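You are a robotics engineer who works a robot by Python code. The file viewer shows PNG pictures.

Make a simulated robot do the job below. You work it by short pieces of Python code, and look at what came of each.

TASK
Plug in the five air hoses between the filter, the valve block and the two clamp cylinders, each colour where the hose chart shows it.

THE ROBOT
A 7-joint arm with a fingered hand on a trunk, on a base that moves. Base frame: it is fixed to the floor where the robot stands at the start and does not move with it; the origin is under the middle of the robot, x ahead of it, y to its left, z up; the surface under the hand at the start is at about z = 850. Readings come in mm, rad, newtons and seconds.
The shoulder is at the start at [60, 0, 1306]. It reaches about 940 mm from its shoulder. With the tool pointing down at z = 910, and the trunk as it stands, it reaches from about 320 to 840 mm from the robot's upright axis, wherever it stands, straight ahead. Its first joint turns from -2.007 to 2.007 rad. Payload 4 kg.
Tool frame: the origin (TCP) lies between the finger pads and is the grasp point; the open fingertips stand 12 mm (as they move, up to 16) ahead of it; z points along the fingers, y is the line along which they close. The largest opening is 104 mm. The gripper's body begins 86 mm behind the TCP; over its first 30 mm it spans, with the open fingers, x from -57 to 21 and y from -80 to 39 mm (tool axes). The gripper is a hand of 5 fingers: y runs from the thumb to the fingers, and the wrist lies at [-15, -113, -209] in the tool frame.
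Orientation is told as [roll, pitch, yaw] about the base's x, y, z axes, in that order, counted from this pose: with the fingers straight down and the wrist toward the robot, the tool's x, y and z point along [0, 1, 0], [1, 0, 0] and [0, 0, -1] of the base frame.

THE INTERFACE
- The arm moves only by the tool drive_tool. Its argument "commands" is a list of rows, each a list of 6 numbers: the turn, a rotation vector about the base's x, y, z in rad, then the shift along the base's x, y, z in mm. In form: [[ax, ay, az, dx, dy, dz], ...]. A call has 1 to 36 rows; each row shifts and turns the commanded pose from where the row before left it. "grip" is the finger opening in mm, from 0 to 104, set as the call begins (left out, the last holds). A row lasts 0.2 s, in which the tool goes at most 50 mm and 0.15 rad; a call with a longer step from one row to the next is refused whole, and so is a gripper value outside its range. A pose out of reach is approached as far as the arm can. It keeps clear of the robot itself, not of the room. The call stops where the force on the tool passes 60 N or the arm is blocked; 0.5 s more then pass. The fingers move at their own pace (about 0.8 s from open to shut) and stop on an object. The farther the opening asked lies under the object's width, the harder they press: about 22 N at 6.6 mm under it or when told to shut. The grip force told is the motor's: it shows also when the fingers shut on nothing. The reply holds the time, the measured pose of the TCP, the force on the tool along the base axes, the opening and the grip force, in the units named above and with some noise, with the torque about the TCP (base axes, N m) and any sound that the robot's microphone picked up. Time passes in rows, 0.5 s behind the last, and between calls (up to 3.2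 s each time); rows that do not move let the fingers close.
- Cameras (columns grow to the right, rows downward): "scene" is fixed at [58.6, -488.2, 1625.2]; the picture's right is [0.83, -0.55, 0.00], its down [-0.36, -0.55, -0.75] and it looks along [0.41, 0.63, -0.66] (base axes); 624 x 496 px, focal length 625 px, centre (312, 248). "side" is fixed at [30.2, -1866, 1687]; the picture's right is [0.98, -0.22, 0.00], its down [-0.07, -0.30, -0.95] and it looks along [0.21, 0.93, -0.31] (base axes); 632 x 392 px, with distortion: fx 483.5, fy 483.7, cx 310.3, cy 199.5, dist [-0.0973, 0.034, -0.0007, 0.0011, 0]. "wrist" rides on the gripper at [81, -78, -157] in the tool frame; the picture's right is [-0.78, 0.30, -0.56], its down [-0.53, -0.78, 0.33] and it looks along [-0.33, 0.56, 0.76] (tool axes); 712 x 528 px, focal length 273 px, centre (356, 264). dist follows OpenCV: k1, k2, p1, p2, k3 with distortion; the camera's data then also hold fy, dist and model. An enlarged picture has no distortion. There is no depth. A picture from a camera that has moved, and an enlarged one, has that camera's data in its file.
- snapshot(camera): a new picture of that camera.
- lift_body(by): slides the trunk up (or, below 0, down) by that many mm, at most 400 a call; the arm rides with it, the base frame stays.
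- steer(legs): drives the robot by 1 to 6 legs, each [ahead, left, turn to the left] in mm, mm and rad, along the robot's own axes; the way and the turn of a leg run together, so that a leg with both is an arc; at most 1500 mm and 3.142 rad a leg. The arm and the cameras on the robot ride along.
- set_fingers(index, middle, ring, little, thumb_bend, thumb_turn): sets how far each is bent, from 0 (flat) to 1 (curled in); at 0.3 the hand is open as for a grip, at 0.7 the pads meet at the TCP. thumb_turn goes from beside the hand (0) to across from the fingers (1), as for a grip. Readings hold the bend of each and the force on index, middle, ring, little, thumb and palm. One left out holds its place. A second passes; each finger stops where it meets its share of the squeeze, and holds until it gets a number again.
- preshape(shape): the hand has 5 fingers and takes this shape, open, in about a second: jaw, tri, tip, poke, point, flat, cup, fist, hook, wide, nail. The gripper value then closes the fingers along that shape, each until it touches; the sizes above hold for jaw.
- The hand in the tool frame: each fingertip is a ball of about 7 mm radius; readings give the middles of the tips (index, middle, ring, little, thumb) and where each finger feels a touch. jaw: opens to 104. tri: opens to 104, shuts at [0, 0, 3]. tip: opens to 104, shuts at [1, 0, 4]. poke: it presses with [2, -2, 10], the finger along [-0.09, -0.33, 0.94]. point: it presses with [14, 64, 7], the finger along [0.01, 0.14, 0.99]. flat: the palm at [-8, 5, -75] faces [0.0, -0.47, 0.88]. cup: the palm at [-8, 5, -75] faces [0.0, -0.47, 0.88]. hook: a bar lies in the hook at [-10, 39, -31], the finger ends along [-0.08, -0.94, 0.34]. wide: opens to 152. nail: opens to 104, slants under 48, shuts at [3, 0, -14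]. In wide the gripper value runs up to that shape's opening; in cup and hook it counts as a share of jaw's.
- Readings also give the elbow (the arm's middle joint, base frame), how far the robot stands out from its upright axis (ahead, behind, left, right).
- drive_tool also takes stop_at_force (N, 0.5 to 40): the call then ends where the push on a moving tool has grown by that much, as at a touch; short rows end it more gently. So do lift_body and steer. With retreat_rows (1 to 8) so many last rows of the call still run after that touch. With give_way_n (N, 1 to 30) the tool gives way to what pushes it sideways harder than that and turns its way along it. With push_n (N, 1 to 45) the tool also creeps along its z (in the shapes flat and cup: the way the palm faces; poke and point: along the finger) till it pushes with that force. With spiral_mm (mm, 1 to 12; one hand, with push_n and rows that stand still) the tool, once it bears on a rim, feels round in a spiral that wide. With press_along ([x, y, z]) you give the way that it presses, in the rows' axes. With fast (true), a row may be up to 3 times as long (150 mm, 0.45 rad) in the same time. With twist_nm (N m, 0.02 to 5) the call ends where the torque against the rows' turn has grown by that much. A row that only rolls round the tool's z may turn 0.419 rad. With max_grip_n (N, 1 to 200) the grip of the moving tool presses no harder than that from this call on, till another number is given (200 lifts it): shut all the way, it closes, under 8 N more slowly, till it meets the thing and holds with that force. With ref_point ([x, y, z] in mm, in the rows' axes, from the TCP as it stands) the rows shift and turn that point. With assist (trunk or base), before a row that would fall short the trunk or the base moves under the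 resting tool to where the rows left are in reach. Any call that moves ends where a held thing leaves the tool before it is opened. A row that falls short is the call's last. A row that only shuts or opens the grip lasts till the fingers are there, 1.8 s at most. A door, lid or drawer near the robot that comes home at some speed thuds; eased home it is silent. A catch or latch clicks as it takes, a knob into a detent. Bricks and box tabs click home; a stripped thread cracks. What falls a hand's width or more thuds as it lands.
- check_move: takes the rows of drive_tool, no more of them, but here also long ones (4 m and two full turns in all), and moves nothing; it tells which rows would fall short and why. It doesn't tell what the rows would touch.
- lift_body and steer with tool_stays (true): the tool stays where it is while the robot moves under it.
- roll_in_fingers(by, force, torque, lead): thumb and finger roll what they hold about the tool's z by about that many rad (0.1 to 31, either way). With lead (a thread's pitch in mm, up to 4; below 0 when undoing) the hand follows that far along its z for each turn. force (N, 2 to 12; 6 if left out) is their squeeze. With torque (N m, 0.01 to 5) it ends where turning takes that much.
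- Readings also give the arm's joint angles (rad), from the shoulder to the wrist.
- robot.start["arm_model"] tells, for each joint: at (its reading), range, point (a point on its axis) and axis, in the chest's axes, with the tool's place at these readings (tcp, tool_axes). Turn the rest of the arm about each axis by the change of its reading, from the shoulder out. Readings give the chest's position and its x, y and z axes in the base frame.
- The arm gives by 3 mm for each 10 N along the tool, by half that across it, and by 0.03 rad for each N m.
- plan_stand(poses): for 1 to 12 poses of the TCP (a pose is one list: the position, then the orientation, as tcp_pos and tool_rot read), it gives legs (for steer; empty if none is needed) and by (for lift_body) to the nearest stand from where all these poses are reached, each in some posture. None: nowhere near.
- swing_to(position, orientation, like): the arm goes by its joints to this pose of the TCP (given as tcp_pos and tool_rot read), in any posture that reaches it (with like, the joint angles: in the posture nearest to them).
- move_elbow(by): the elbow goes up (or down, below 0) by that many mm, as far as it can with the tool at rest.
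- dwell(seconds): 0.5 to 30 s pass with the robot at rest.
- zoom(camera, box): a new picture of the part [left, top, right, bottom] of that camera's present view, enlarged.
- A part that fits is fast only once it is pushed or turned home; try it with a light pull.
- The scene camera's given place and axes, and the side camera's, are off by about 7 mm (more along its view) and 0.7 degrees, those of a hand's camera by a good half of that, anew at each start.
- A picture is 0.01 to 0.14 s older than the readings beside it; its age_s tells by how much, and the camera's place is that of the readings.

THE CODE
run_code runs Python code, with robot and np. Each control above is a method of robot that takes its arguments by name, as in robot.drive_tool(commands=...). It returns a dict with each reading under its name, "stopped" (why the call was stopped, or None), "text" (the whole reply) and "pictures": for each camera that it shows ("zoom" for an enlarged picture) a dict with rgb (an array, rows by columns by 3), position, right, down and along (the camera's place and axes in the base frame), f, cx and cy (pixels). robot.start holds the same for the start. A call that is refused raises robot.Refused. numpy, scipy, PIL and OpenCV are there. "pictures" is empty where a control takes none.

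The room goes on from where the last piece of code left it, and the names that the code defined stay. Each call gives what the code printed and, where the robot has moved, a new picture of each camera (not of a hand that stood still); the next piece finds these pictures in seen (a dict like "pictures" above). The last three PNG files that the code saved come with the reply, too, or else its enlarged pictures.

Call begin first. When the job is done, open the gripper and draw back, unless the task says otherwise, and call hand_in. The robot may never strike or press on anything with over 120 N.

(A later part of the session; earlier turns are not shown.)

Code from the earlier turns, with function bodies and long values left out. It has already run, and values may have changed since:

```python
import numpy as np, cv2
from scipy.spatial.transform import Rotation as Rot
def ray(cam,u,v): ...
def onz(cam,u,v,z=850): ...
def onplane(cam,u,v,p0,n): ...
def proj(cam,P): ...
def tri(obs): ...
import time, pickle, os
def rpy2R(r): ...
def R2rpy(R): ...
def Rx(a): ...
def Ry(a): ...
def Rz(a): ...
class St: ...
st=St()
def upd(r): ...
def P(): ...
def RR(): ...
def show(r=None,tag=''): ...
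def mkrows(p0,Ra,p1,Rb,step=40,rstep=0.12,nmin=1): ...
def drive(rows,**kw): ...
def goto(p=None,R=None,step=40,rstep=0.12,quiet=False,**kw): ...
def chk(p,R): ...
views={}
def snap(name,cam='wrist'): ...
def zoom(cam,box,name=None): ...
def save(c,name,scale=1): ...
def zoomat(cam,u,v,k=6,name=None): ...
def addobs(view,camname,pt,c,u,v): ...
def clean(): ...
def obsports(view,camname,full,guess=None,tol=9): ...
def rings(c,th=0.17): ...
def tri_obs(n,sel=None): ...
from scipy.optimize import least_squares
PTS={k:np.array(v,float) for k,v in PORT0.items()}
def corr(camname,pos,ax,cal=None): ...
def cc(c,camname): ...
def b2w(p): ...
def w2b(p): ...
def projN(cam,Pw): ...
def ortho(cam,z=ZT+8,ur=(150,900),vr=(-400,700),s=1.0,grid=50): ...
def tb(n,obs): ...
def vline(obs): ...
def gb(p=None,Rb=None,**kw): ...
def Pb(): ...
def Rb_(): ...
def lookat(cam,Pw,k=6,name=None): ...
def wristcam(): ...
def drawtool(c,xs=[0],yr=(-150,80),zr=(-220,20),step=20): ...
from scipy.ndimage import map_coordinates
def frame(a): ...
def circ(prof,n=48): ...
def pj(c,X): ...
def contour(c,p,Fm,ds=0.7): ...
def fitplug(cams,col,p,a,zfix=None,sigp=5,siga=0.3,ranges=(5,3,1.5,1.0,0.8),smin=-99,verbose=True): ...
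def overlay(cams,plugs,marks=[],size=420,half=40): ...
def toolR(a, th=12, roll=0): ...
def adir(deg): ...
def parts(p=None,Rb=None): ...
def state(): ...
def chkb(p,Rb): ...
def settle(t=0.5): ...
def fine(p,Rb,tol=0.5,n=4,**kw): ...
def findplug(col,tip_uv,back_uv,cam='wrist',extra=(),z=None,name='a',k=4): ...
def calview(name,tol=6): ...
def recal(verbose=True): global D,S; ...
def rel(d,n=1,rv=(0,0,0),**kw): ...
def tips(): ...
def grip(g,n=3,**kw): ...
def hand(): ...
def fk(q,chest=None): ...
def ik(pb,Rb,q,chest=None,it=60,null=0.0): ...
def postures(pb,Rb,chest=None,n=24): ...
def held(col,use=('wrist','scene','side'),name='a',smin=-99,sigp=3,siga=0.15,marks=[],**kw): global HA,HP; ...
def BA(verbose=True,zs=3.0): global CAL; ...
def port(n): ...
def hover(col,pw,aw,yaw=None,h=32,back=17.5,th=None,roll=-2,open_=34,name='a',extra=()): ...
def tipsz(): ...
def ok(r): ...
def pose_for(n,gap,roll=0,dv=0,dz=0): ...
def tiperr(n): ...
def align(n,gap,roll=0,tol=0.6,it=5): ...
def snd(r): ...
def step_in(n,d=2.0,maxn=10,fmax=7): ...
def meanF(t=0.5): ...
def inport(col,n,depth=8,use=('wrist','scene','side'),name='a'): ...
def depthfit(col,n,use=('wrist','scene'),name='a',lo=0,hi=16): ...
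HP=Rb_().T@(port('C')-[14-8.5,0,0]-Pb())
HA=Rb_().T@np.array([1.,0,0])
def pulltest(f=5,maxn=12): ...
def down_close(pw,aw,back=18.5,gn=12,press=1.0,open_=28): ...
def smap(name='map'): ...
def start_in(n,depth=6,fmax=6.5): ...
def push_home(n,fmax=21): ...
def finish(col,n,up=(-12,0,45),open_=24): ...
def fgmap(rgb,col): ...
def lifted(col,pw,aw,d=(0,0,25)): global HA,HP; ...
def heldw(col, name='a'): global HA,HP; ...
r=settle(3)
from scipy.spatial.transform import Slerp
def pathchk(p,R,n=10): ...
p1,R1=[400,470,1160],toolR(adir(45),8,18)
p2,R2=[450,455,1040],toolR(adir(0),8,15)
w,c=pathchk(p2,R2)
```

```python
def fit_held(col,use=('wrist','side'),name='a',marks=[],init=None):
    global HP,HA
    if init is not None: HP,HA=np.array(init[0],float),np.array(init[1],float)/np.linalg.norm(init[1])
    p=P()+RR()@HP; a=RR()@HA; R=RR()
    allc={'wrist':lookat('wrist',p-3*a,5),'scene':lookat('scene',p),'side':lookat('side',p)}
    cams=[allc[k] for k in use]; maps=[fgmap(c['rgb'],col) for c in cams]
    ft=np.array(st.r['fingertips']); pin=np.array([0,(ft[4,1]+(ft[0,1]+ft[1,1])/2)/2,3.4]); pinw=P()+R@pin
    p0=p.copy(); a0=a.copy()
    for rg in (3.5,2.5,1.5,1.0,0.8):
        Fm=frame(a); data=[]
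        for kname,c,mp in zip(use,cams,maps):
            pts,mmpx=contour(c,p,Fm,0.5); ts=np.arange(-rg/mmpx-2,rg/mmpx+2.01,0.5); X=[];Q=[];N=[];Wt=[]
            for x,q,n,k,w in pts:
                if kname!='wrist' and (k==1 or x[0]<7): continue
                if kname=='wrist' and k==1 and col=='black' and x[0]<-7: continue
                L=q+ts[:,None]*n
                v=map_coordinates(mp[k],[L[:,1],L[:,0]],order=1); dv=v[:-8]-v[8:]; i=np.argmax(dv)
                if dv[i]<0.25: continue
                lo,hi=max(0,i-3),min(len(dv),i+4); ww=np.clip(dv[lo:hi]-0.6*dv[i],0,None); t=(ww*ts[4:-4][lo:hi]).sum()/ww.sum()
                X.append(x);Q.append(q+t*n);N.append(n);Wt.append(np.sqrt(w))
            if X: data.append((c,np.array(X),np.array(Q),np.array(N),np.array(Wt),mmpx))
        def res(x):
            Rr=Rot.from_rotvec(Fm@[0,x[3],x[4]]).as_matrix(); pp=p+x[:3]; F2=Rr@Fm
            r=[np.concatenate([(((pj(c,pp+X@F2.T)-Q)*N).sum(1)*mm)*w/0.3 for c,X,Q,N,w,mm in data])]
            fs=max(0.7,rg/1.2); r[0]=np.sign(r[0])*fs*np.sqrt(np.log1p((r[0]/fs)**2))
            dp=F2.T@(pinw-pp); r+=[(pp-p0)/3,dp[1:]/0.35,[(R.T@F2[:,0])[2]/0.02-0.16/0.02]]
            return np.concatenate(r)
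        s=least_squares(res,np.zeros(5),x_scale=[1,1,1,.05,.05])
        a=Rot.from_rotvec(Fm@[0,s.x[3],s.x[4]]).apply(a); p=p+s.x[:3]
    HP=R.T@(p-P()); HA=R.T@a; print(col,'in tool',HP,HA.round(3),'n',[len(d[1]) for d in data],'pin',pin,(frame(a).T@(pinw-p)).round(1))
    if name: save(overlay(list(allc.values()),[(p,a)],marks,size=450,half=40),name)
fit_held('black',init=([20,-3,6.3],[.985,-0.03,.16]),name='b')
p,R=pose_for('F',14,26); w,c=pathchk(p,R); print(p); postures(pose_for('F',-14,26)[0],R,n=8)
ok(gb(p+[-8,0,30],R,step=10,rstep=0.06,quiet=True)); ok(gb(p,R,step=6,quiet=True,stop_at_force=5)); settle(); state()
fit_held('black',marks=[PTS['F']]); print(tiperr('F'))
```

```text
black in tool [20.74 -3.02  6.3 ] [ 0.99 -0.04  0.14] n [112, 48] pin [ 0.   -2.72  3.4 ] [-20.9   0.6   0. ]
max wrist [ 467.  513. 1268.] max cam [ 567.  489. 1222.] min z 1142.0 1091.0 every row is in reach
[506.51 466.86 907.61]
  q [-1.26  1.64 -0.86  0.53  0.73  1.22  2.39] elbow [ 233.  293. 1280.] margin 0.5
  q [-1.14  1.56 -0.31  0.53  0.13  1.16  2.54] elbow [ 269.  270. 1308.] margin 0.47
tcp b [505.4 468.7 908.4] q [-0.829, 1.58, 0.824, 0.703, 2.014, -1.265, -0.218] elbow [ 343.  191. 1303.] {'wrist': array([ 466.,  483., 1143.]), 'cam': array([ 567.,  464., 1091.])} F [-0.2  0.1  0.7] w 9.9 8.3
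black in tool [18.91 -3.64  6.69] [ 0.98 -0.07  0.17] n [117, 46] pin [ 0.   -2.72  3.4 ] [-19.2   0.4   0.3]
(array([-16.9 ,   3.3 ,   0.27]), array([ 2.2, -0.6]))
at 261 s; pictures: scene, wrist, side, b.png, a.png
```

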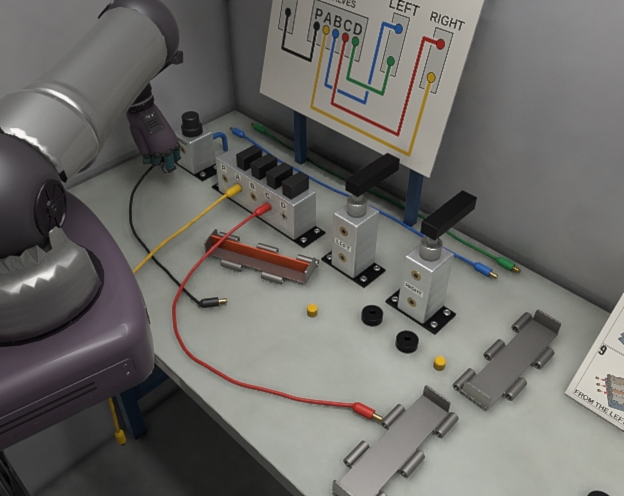

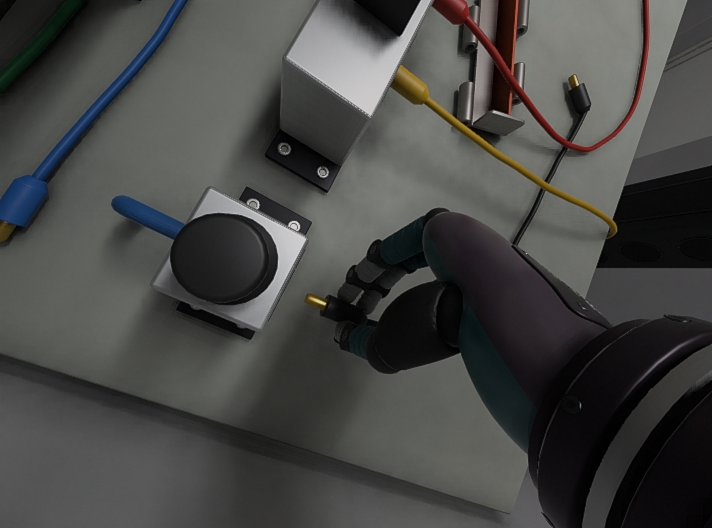

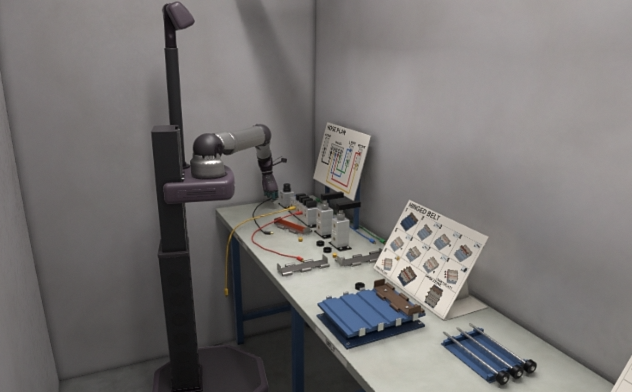

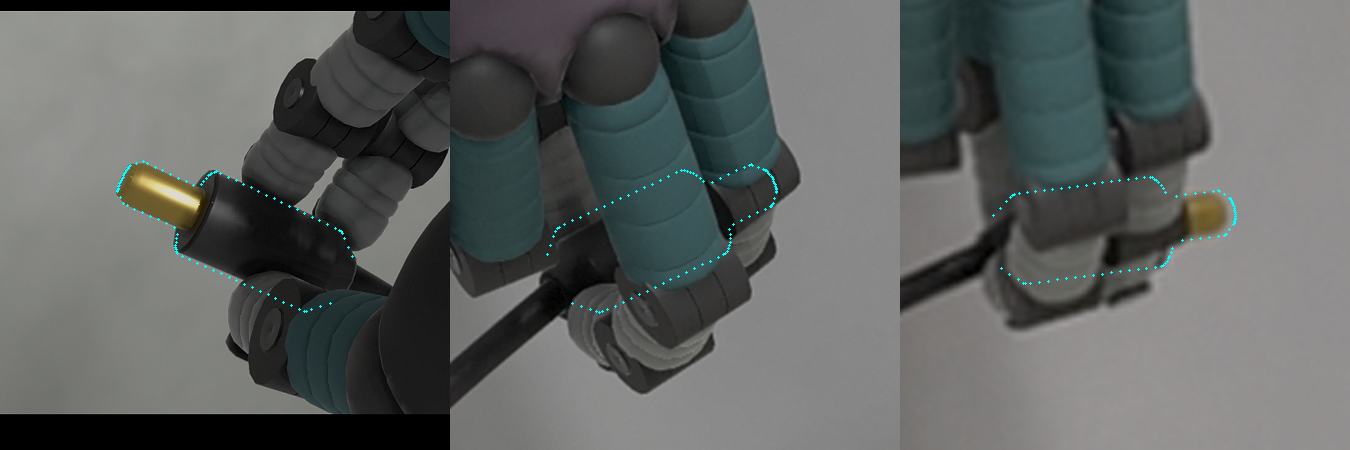

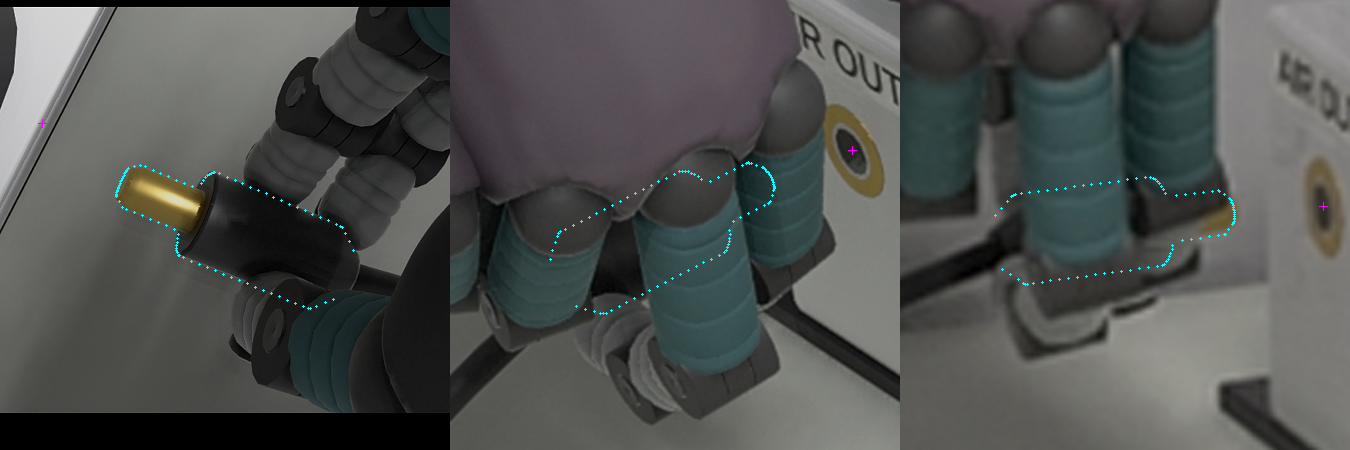

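```python
align('F',7,26); settle(); fit_held('black',marks=[PTS['F']],name='b'); print(tiperr('F'))
if start_in('F'):
    print(push_home('F'))
hand(); state(); depthfit('black','F')
```

```text
aligned (array([-7.88, -0.43,  0.01]), array([-0.2,  0.1])) 3
black in tool [21.   -4.63  8.24] [ 0.98 -0.1   0.19] n [118, 47] pin [ 0.   -2.45  3.4 ] [-21.7  -0.3   0.6]
(array([-5.68,  0.97, -1.23]), array([ 1.9, -0.6]))
 in [-1.69  0.94 -0.93] F [-0.  -0.2 -0.5]  
 in [-1.78  0.55 -1.23] F [ 0.3  0.1 -0.2]  
 in [-2.15 -0.71  1.67] F [ 0.1 -0.2 -0.1]  
 in [-1.01 -0.64 -1.03] F [ 0.1 -0.  -0.5]  
 in [-2.8   0.05 -1.03] F [ 0.2 -0.4 -0.2]  
 in [-0.93  0.67  0.57] F [ 0.2  0.1 -0.3]  
 in [ 1.37 -0.03  0.47] F [ 0.1 -0.1 -0.6]  
 in [2.14 0.76 0.3 ] F [-2.8 -0.2 -0.5]  
 in [ 3.85  0.94 -0.38] F [-7.2 -1.1 -0.9]  
w 10.1 g 11.9 ff [5.0, 6.9, 0.0, 0.1, 10.1, 0.0] tips [[7.3, 10.1, 4.1], [-9.0, 10.2, 2.4], [-0.5, -15.0, 2.8]] touch [[6.5, 4.9, 5.3], [-7.0, 7.4, 4.6], None, None, [-1.0, -8.9, 4.2]] []
tcp b [523.6 465.8 908.4] q [-0.831, 1.604, 0.833, 0.627, 2.019, -1.279, -0.239] elbow [ 342.  191. 1293.] {'wrist': array([ 484.,  480., 1143.]), 'cam': array([ 584.,  457., 1092.])} F [-7.2 -0.2 -0.5] w 10.1 11.9
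depth {'wrist': (0.0, 4.0), 'scene': (8.75, 6.5)}
at 273 s; pictures: scene, wrist, side, b.png, a.png
```

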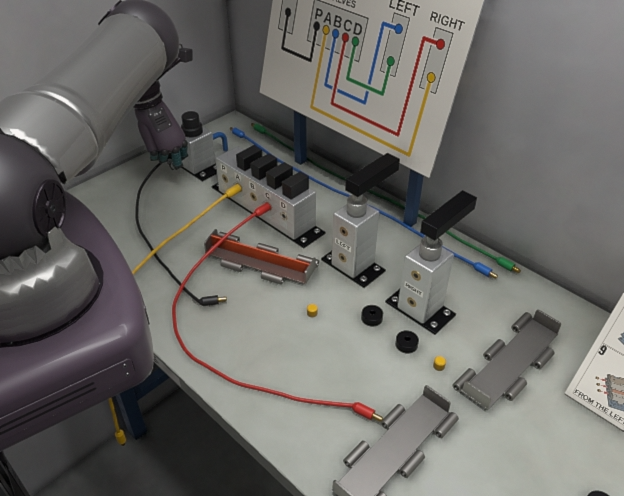

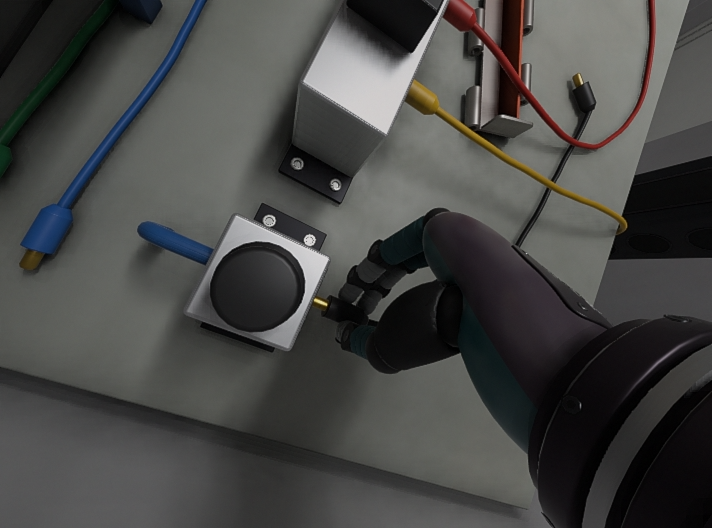

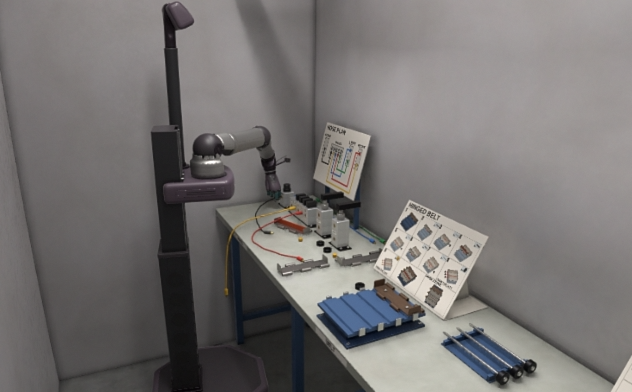

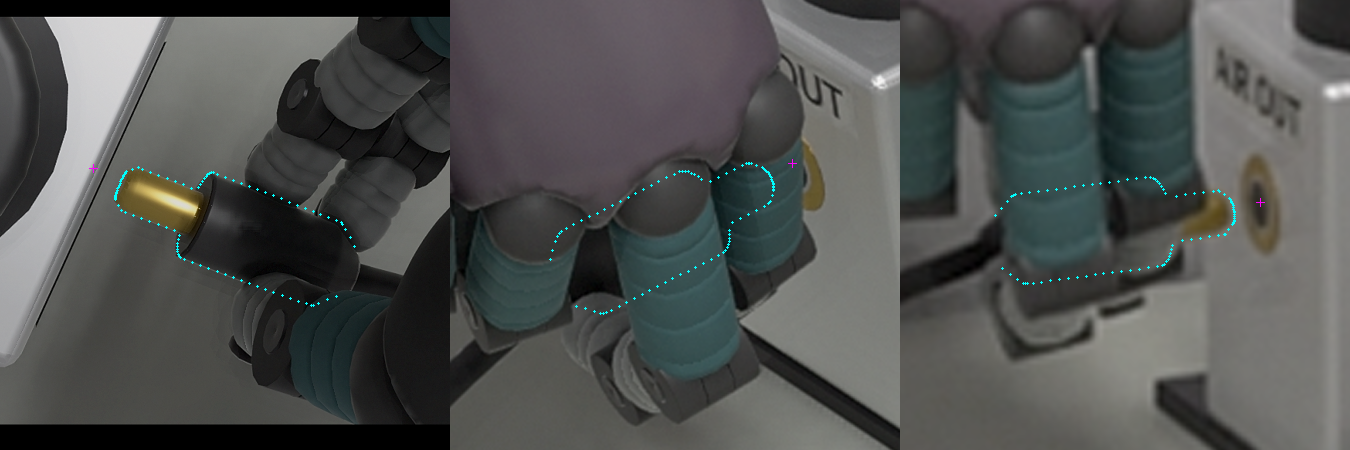

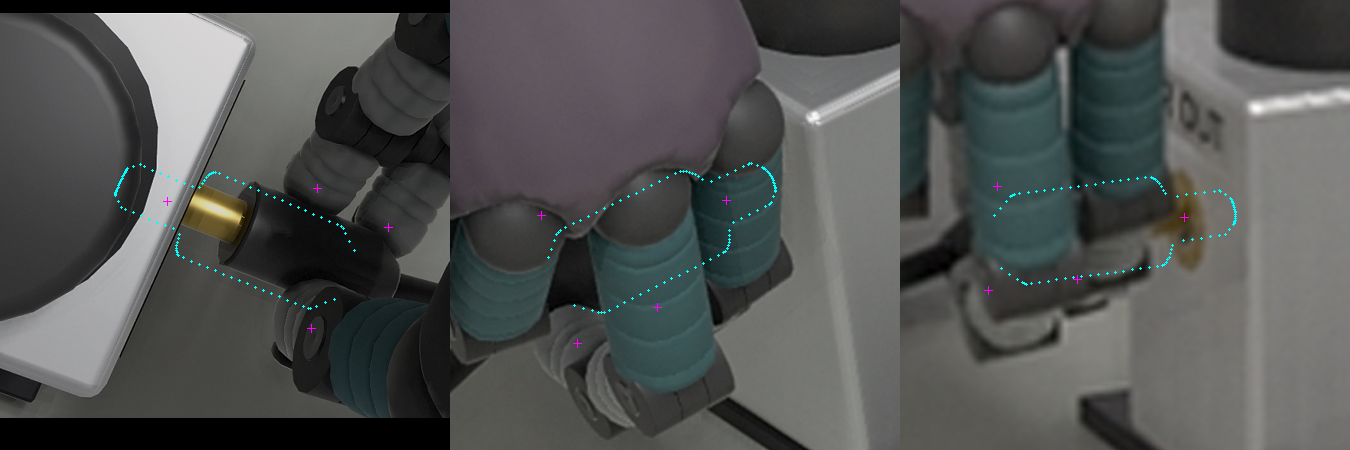

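```python
ok(rel([-7,0,0],3)); settle()
def camtool():
    c=zoom('wrist',[280,250,400,339]); w=views['w0']
    return RR().T@(c['position']-P()), np.degrees(Rot.from_matrix(RR().T@np.array([c['right'],c['down'],c['along']]).T@(w['R'].T@np.array([w['right'],w['down'],w['along']]).T).T).as_rotvec()),c
for k,v in views.items():
    if k.startswith('w'): print(k,v['R'].T@(v['position']-v['tcp']))
for i in range(6):
    t,r_,c=camtool(); print(Pb(),w2b(c['position']),t,r_,st.r['joint angles'])
    ok(rel([-0.5,0,0])); settle()
fit_held('black',marks=[PTS['F']]); print(tiperr('F'))
```

```text
w0 [  80.98  -78.04 -157.94]
w1 [  80.98  -78.32 -158.2 ]
w2 [  81.08  -77.56 -157.79]
w3 [  80.18  -78.26 -158.48]
w4 [  80.64  -78.46 -157.94]
w5 [  82.74  -77.38 -157.11]
w6 [  81.32  -78.2  -158.92]
w7 [  79.64  -77.17 -158.33]
w8 [  82.94  -77.65 -158.24]
[519.67 463.76 907.8 ] [ 578.3  454.4 1092.3] [  80.73  -77.94 -158.03] [ 0.13  0.01 -0.02] [-0.826, 1.593, 0.829, 0.663, 2.012, -1.267, -0.211]
[518.55 465.73 908.3 ] [ 577.5   454.47 1093.6 ] [  81.4   -76.61 -159.51] [ 0.18  0.04 -0.03] [-0.824, 1.592, 0.829, 0.667, 2.012, -1.267, -0.209]
[517.69 465.51 908.8 ] [ 577.32  455.53 1092.  ] [  81.64  -76.88 -156.98] [-0.01 -0.   -0.04] [-0.826, 1.592, 0.829, 0.668, 2.012, -1.267, -0.208]
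[517.79 465.49 908.7 ] [ 577.32  455.53 1092.  ] [  81.55  -76.94 -157.07] [-0.01 -0.   -0.03] [-0.826, 1.592, 0.829, 0.668, 2.012, -1.267, -0.208]
[515.63 465.95 908.4 ] [ 575.31  456.17 1093.2 ] [  81.84  -77.77 -158.31] [ 0.19 -0.05  0.  ] [-0.824, 1.588, 0.829, 0.677, 2.012, -1.265, -0.199]
[516.61 464.31 908.7 ] [ 575.82  456.16 1093.7 ] [  81.17  -79.28 -157.87] [ 0.19 -0.07  0.  ] [-0.824, 1.588, 0.829, 0.677, 2.012, -1.265, -0.201]
black in tool [21.   -3.55  6.48] [ 0.99 -0.08  0.14] n [115, 50] pin [ 0.  -1.9  3.4] [-21.3   0.1   0.1]
(array([-4.9 , -2.16,  1.73]), array([-0.3,  1.4]))
at 281 s; pictures: scene, wrist, side, a.png
```

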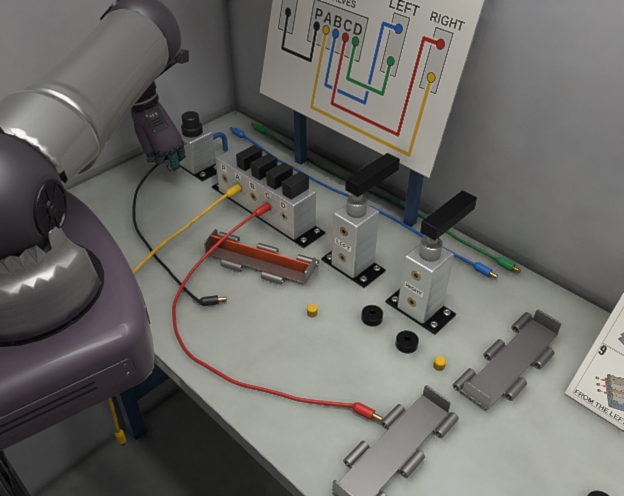

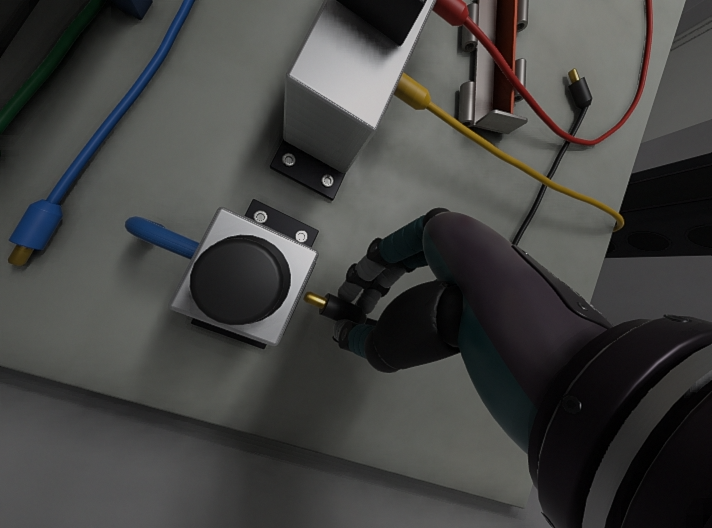

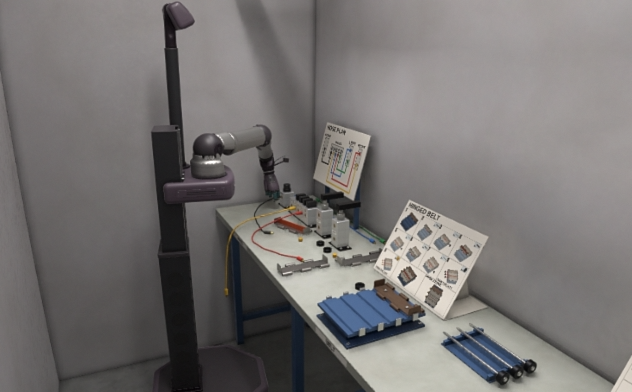

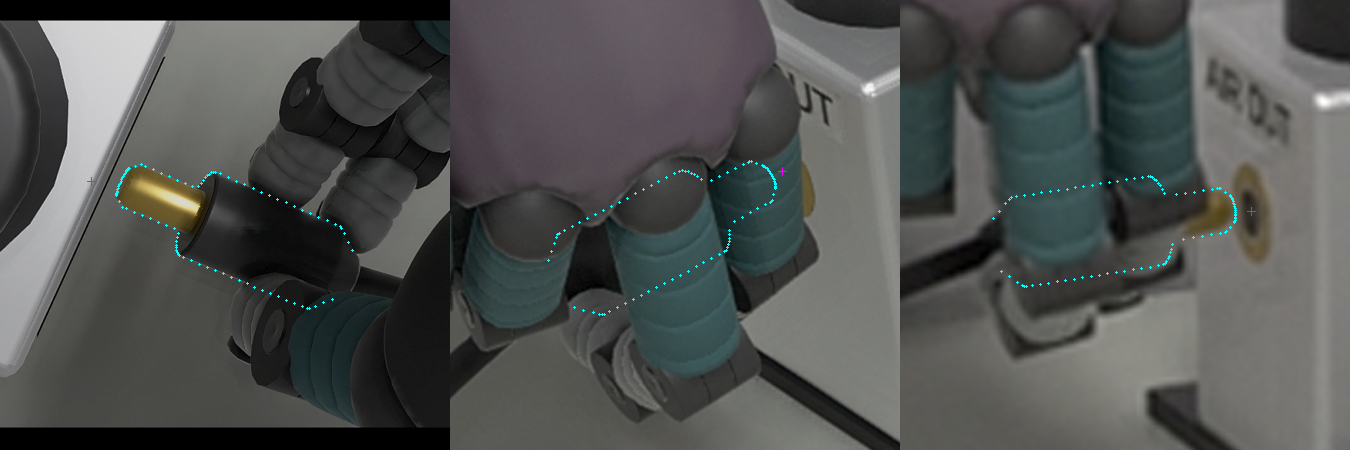

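```python
ws=[v for k,v in views.items() if k.startswith('w')]
CT=np.mean([v['R'].T@(v['position']-v['tcp']) for v in ws],0)
CR=Rot.from_matrix([v['R'].T@np.array([v['right'],v['down'],v['along']]).T for v in ws]).mean().as_matrix()
print(CT)
st.key=None
def sync():
    if st.key is not st.r:
        c=robot.snapshot(camera='wrist')['pictures']['wrist']; ax=Rot.from_matrix(np.array([c['right'],c['down'],c['along']]).T).as_matrix()
        st.R=ax@CR.T; st.p=np.array(c['position'])-st.R@CT; st.key=st.r; st.cam=c
def P(): sync(); return st.p.copy()
def RR(): sync(); return st.R.copy()
def wristcam(): sync(); return cc(st.cam,'wrist')
t0=time.time(); print(Pb(),w2b(st.r['tcp_pos']),time.time()-t0)
fit_held('black',marks=[PTS['F']],name=None); print(tiperr('F'))
def start_in(n,depth=6,fmax=6.5):
    for i in range(22):
        e,_=tiperr(n)
        if e[0]>=depth: return True
        d=[2.0,0,0]
        if e[0]<0.5: d=[1.5,-0.6*e[1],-0.6*e[2]]
        if e[0]>-3.5 and e[0]<0 and np.hypot(e[1],e[2])>0.8: d[0]=0
        r=drive([list(map(float,np.r_[0,0,0,b2w(d)/2]))]*2+[[0.]*6]*2); F=w2b(r.get('mean force',r['force']))
        print(' in',tiperr(n)[0],'F',F.round(1),snd(r) or '',r['stopped'] or '')
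        if r['stopped'] or -F[0]>fmax: return tiperr(n)[0][0]>4
    return False
if start_in('F'):
    print(push_home('F'))
hand(); state(); depthfit('black','F',use=('wrist',))
```

```text
[  81.17  -77.89 -158.11]
[515.68 464.95 909.11] [515.15 465.13 908.7 ] 0.680901050567627
black in tool [20.45 -3.45  6.74] [ 0.98 -0.08  0.15] n [117, 50] pin [ 0.  -1.9  3.4] [-20.8  -0.    0.2]
(array([-4.9 , -2.15,  1.66]), array([-0.2,  0.9]))
 in [-3.41 -2.25  1.07] F [ 0.2  0.3 -0.3]  
 in [-4.3   0.55  1.37] F [ 0.4 -0.  -0.6]  
 in [-1.88 -0.03 -1.31] F [-0.2 -0.2  0.1]  
 in [-3.19  0.14  0.6 ] F [ 0.5 -0.3 -0.5]  
 in [-1.95  0.2   0.43] F [ 0.  -0.1  0.1]  
 in [-0.64  0.41 -0.32] F [ 0.3 -0.1 -0.4]  
 in [ 2.11 -1.78 -0.21] F [-0.2 -0.2 -0. ]  
 in [ 4.37 -1.   -0.92] F [-2.2 -0.5 -0.3]  
 in [ 4.88 -1.02  0.04] F [-3.3 -0.2 -0.2]  
 in [ 6.85 -0.51 -1.79] F [-5.3 -0.6 -0.4]  
w 9.9 g 22.0 ff [8.6, 13.0, 0.0, 0.0, 18.9, 0.0] tips [[9.8, 9.0, 2.5], [-6.4, 10.5, 2.9], [0.1, -14.4, 3.5]] touch [[7.6, 4.7, 4.5], [-5.1, 7.2, 4.3], None, None, [1.2, -8.6, 3.2]] []
 push [ 7.42 -1.86 -1.31] F [-5.5 -1.9 -0.7] w 9.8 [9.4, 13.1, 0.0, 0.1, 19.3, 0.0]  
 push [ 8.91 -0.44 -1.52] F [-10.5  -3.    0.4] w 9.8 [10.4, 10.6, 0.1, 0.1, 19.5, 0.1]  
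 push [ 9.23 -0.65 -1.71] F [-11.3  -1.    1.7] w 9.2 [10.0, 11.1, 0.1, 0.0, 20.1, 0.0]  
 push [10.52 -0.27 -0.86] F [-13.1  -1.9   1.3] w 9.2 [10.1, 12.0, 0.0, 0.1, 19.8, 0.0]  
 push [11.05  0.25 -1.09] F [-15.8  -1.9   1. ] w 9.2 [9.6, 13.0, 0.0, 0.1, 20.1, 0.1]  
 push [12.19 -1.46 -0.95] F [-18.4  -2.3   1.8] w 8.9 [9.5, 16.8, 0.1, 0.1, 20.4, 0.1]  
 push [13.6  -0.91 -0.28] F [-21.6  -4.3   2.4] w 9.3 [11.0, 17.9, 0.0, 0.1, 21.0, 0.0]  
False
w 9.3 g 22.3 ff [11.0, 17.9, 0.0, 0.1, 21.0, 0.0] tips [[9.2, 10.6, 3.1], [-7.9, 11.7, 2.7], [-2.0, -13.6, 1.4]] touch [[7.6, 6.1, 4.0], [-7.3, 7.6, 4.0], None, None, [-2.6, -8.1, 2.0]] []
tcp b [534.2 466.3 907.7] q [-0.859, 1.646, 0.85, 0.508, 2.026, -1.316, -0.311] elbow [ 336.  199. 1276.] {'wrist': array([ 497.,  481., 1142.]), 'cam': array([ 596.,  458., 1090.])} F [-21.5  -4.    3. ] w 9.3 22.3
depth {'wrist': (9.25, 9.9)}
at 298 s; pictures: scene, wrist, side, a.png
```

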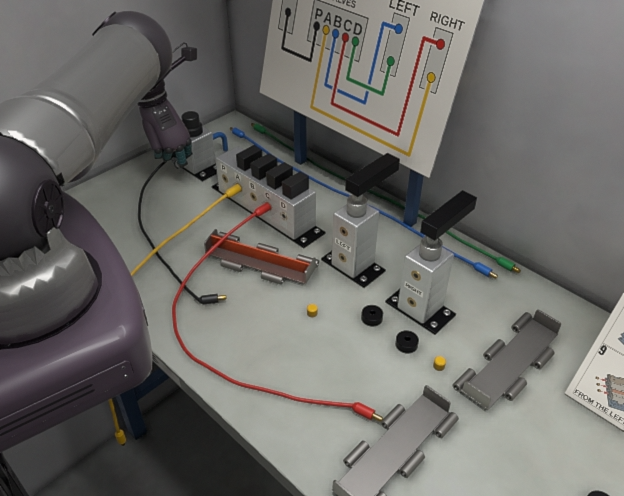

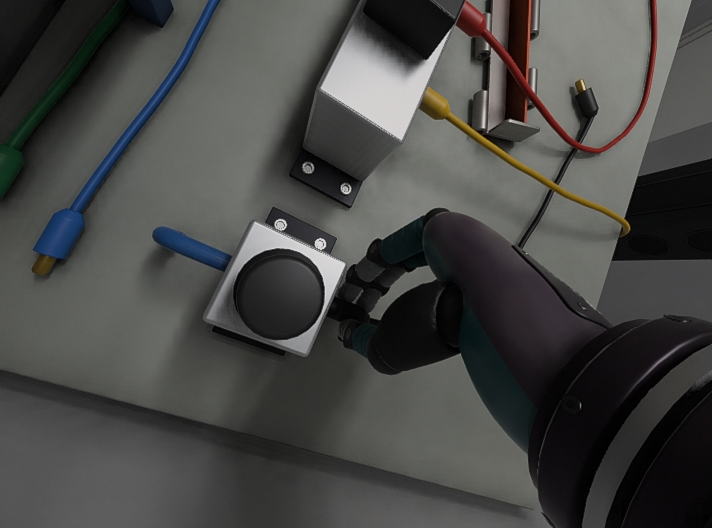

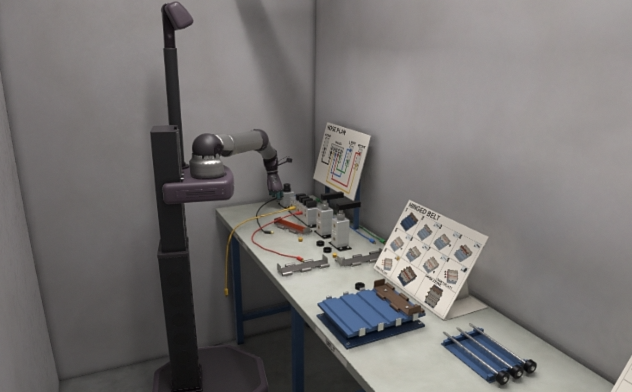

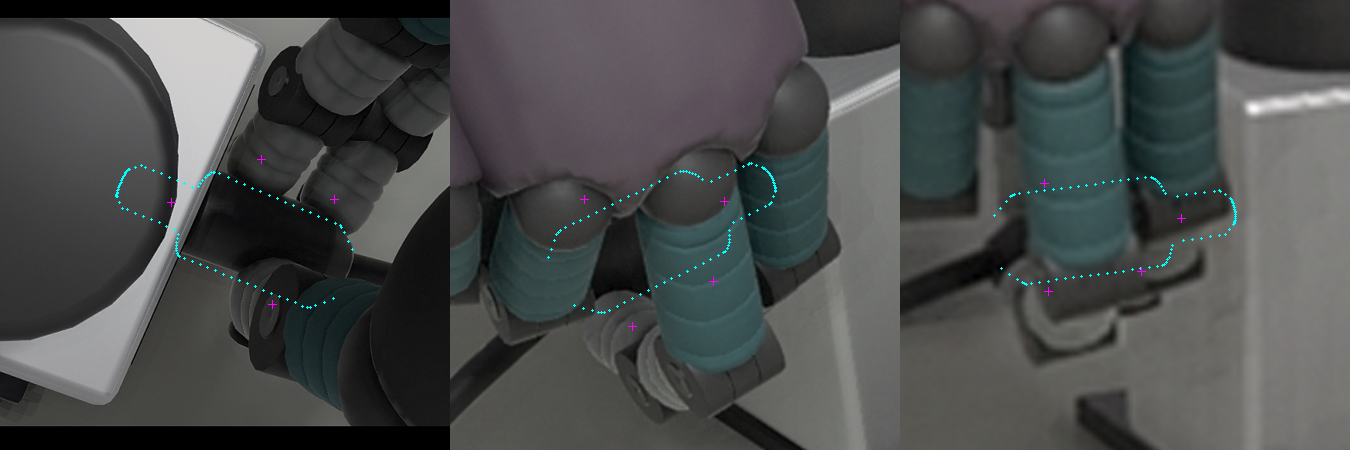

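```python
def push_more(n,fmax=28,steps=8,fw=1.2):
    F=meanF()
    for i in range(steps):
        lat=np.hypot(F[1],F[2])
        d=[fw if lat<2.5 else 0.0,np.clip(F[1]*0.25,-1,1),np.clip(F[2]*0.25,-1,1)]
        r=drive([list(map(float,np.r_[0,0,0,b2w(d)/2]))]*2+[[0.]*6]*2); F=w2b(r.get('mean force',r['force']))
        print(' push',tiperr(n)[0],'F',F.round(1),'w',r['width'],r['finger forces'],snd(r) or '',r['stopped'] or '')
        if snd(r): return True
        if r['stopped'] or -F[0]>fmax: return False
    return False
print(push_more('F',26)); hand(); depthfit('black','F',use=('wrist',))
```

```text
push [13.63 -1.19 -0.07] F [-20.2  -3.4   1.3] w 9.3 [10.3, 17.3, 0.1, 0.1, 20.6, 0.1]  
 push [12.09 -0.77 -0.69] F [-17.7  -2.4  -0. ] w 9.2 [9.6, 16.4, 0.1, 0.0, 20.4, 0.1]  
 push [11.8  -1.42 -0.8 ] F [-19.2  -2.2  -0. ] w 9.2 [9.4, 17.2, 0.1, 0.1, 20.4, 0.0]  
 push [14.13 -1.79 -0.74] F [-21.3  -0.3   1.3] w 9.2 [8.9, 17.2, 0.0, 0.0, 22.1, 0.0]  
 push [17.89 -2.72  1.25] F [-16.3   0.1   1.2] w 8.5 [8.7, 10.6, 0.1, 0.0, 20.5, 0.0]  
 push [19.19 -3.02  0.78] F [-16.2   0.2   1.7] w 8.4 [8.6, 10.6, 0.1, 0.0, 20.7, 0.0]  
 push [18.75 -3.08  1.85] F [-17.4  -0.7   0.4] w 8.4 [8.5, 10.0, 0.0, 0.0, 19.0, 0.0]  
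 push [19.04 -3.    1.55] F [-17.7  -1.6   2.1] w 8.4 [9.6, 10.7, 0.1, 0.0, 19.7, 0.0]  
False
w 8.4 g 22.1 ff [9.6, 10.7, 0.1, 0.0, 19.7, 0.0] tips [[9.4, 7.7, 2.7], [-9.4, 12.4, 3.7], [-7.9, -11.9, 2.0]] touch [[8.6, 4.3, 4.4], [-9.7, 7.4, 4.5], None, None, [-6.5, -7.9, 3.5]] []
depth {'wrist': (6.0, 6.6)}
at 306 s; pictures: scene, wrist, side, a.png
```

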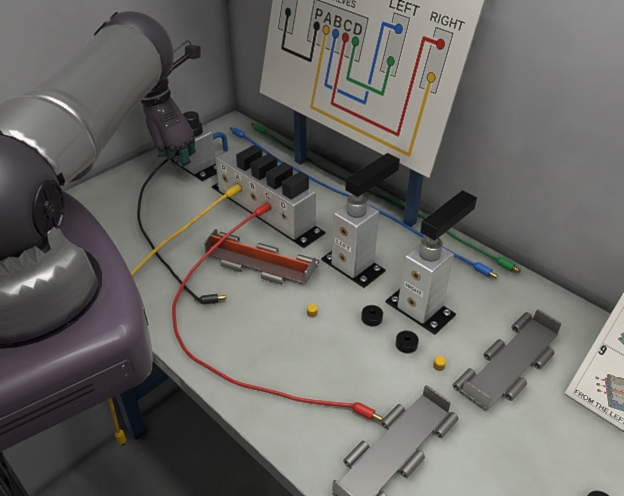

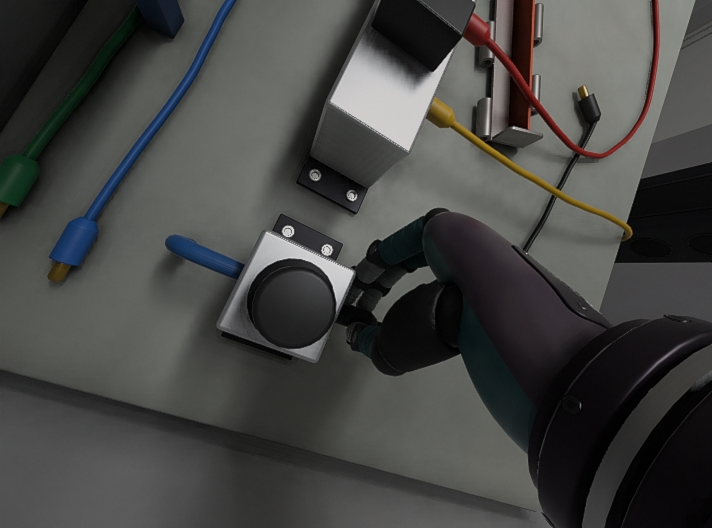

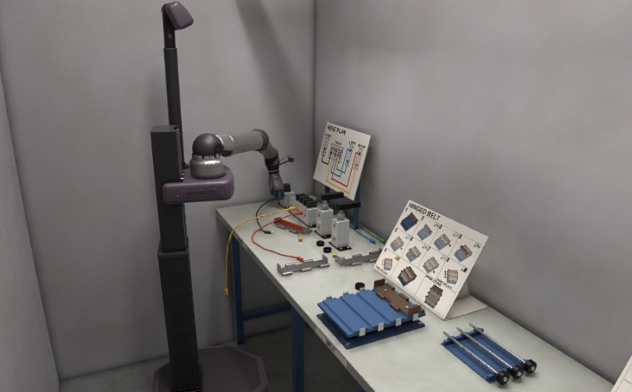

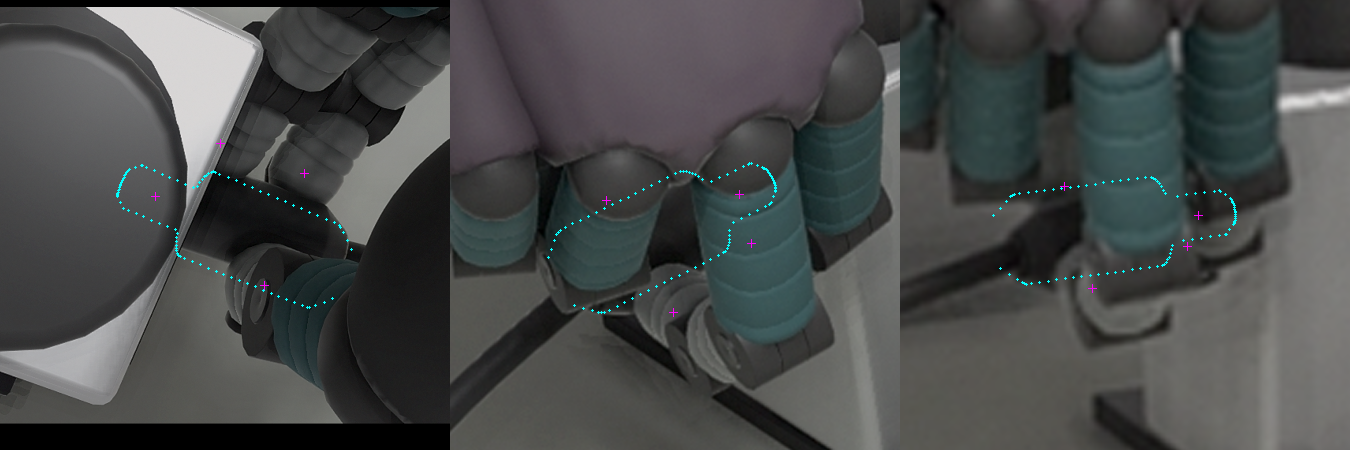

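```python
def unload(f=2.5,n=10):
    for i in range(n):
        F=meanF()
        if -F[0]<f: break
        rel([-min(3,-F[0]/3),0,0])
    print('unloaded',F,Pb())
unload(); grip(26,3); rel([-8,0,0],3); ok(rel([-12,0,50],6,stop_at_force=5)); ok(gb([470,440,1020],toolR([1,0,0],8,15),step=20,quiet=True)); settle()
a=b2w([1,0,0]); p=PTS['F']-5*a
cams=[lookat('wrist',p,6),lookat('scene',p),lookat('side',p)]
pp,aa=fitplug(cams,'black',p,a,sigp=3,siga=0.1); print(w2b(pp)+14*w2b(aa)-port('F'))
save(overlay(cams,[(pp,aa)],[PTS['F']],size=450),'a'); save(overlay(cams,[(p,a)],[PTS['F']],size=450),'b')
```

```text
unloaded [-0.61  2.95 -0.52] [538.31 464.39 910.02]
black bench p [551.1  468.44 905.96] axis [1.   0.04 0.04] n [125, 96, 107] med 0.14
[ 9.02 -1.15  0.94]
at 319 s; pictures: scene, wrist, side, a.png, b.png
```

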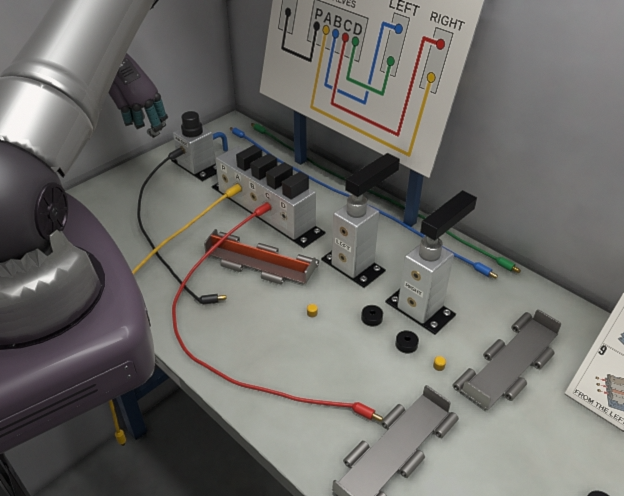

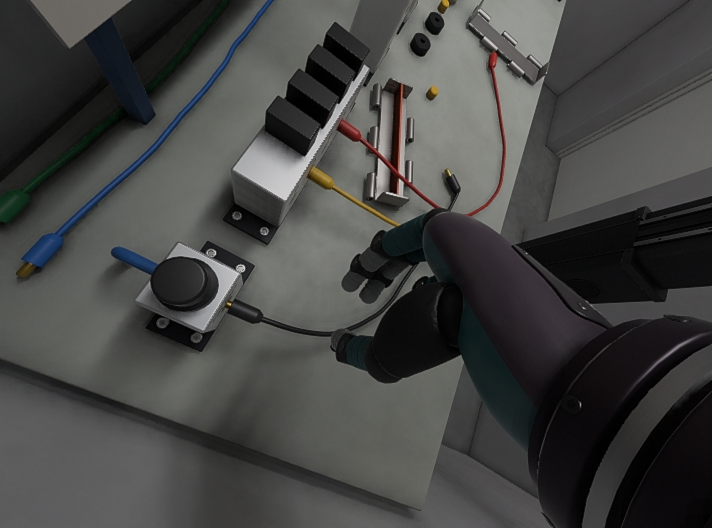

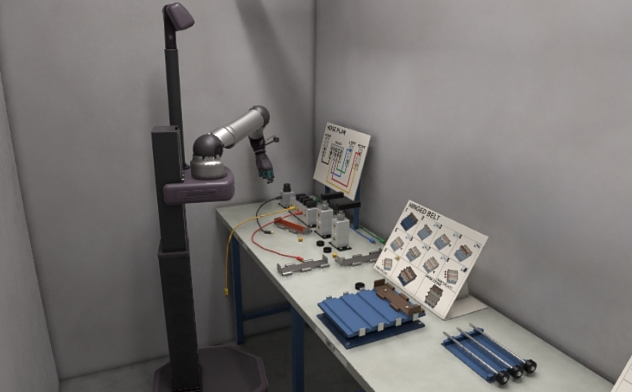

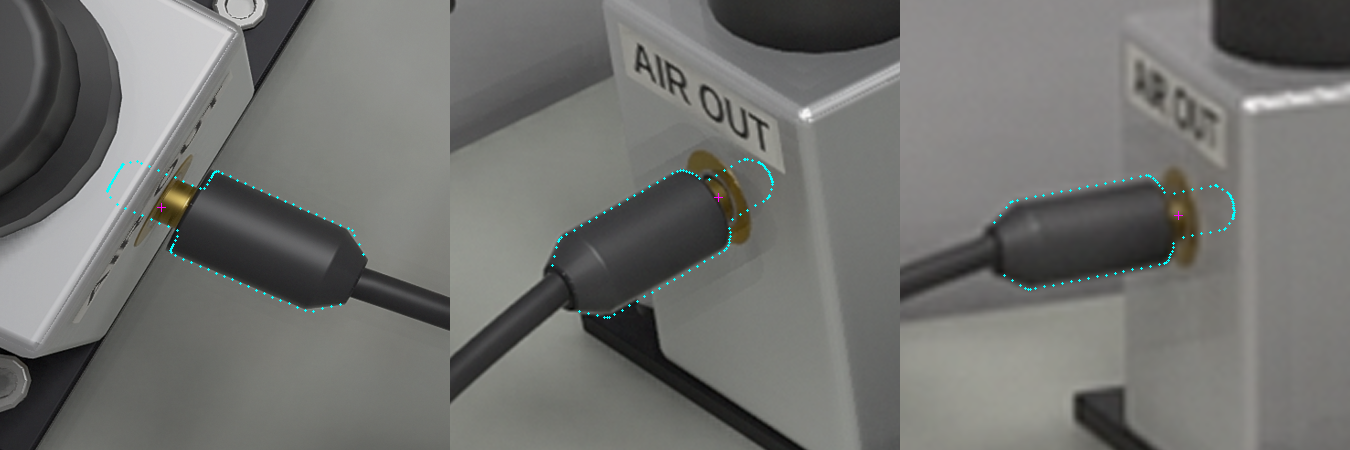

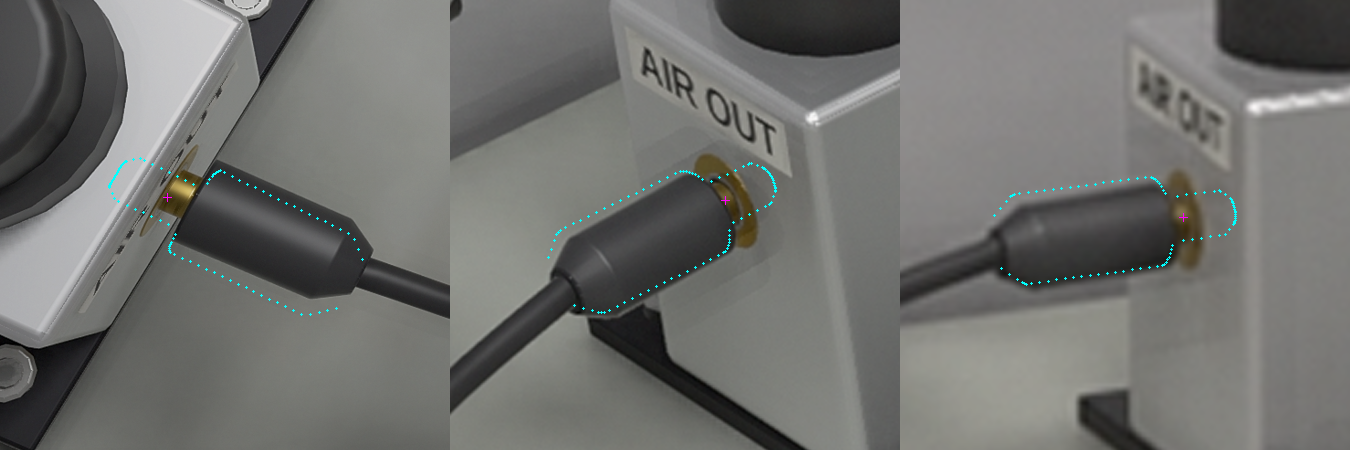

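```python
def regrip(n,depth,roll=0,th=10,back=20,yaw=0,dv=0,dz=0):
    global HP,HA
    R=toolR(adir(yaw),th,roll); pinch=port(n)+[-(14-depth)-back,dv,dz]; p=pinch-R@np.array([0,-1.8,3.4])
    up=-R[:,2]
    ok(gb(p+35*up+[-6,0,0],R,step=12,quiet=True,grip=26,stop_at_force=5)); ok(gb(p,R,step=5,quiet=True,stop_at_force=4))
    for i in range(4):
        e=p-Pb()
        if np.linalg.norm(e)<0.8: break
        rel(e*0.8)
    print('regrip err',p-Pb(),[w2b(t).round(1) for t in tips()])
    grip(0,5,max_grip_n=22); hand(); print(meanF(),st.r['ft_torque'])
    HP=Rb_().T@(port(n)-[14-depth,0,0]-Pb()); HA=Rb_().T@np.array([1.,0,0])
regrip('F',9,roll=24,dv=-0.3)
a=b2w([1,0,0]); p=PTS['F']-5*a
save(overlay([lookat('wrist',p,6),lookat('scene',p),lookat('side',p)],[(p,a)],[PTS['F']]+tips(),size=450),'a')
```

```text
regrip err [-0.48 -0.71  1.15] [array([539.7, 449.9, 897. ]), array([522.4, 452.4, 893.2]), array([532. , 487.9, 912.5])]
w 9.4 g 21.8 ff [11.1, 9.2, 0.0, 0.0, 20.1, 0.0] tips [[8.0, 11.2, 3.8], [-8.5, 10.9, 3.4], [0.0, -12.2, 2.0]] touch [[8.3, 7.3, 3.1], [-7.0, 7.8, 3.6], None, None, [0.5, -7.8, 3.2]] []
[0.85 0.46 0.6 ] [0.0, -0.01, 0.01]
at 331 s; pictures: scene, wrist, side, a.png
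```

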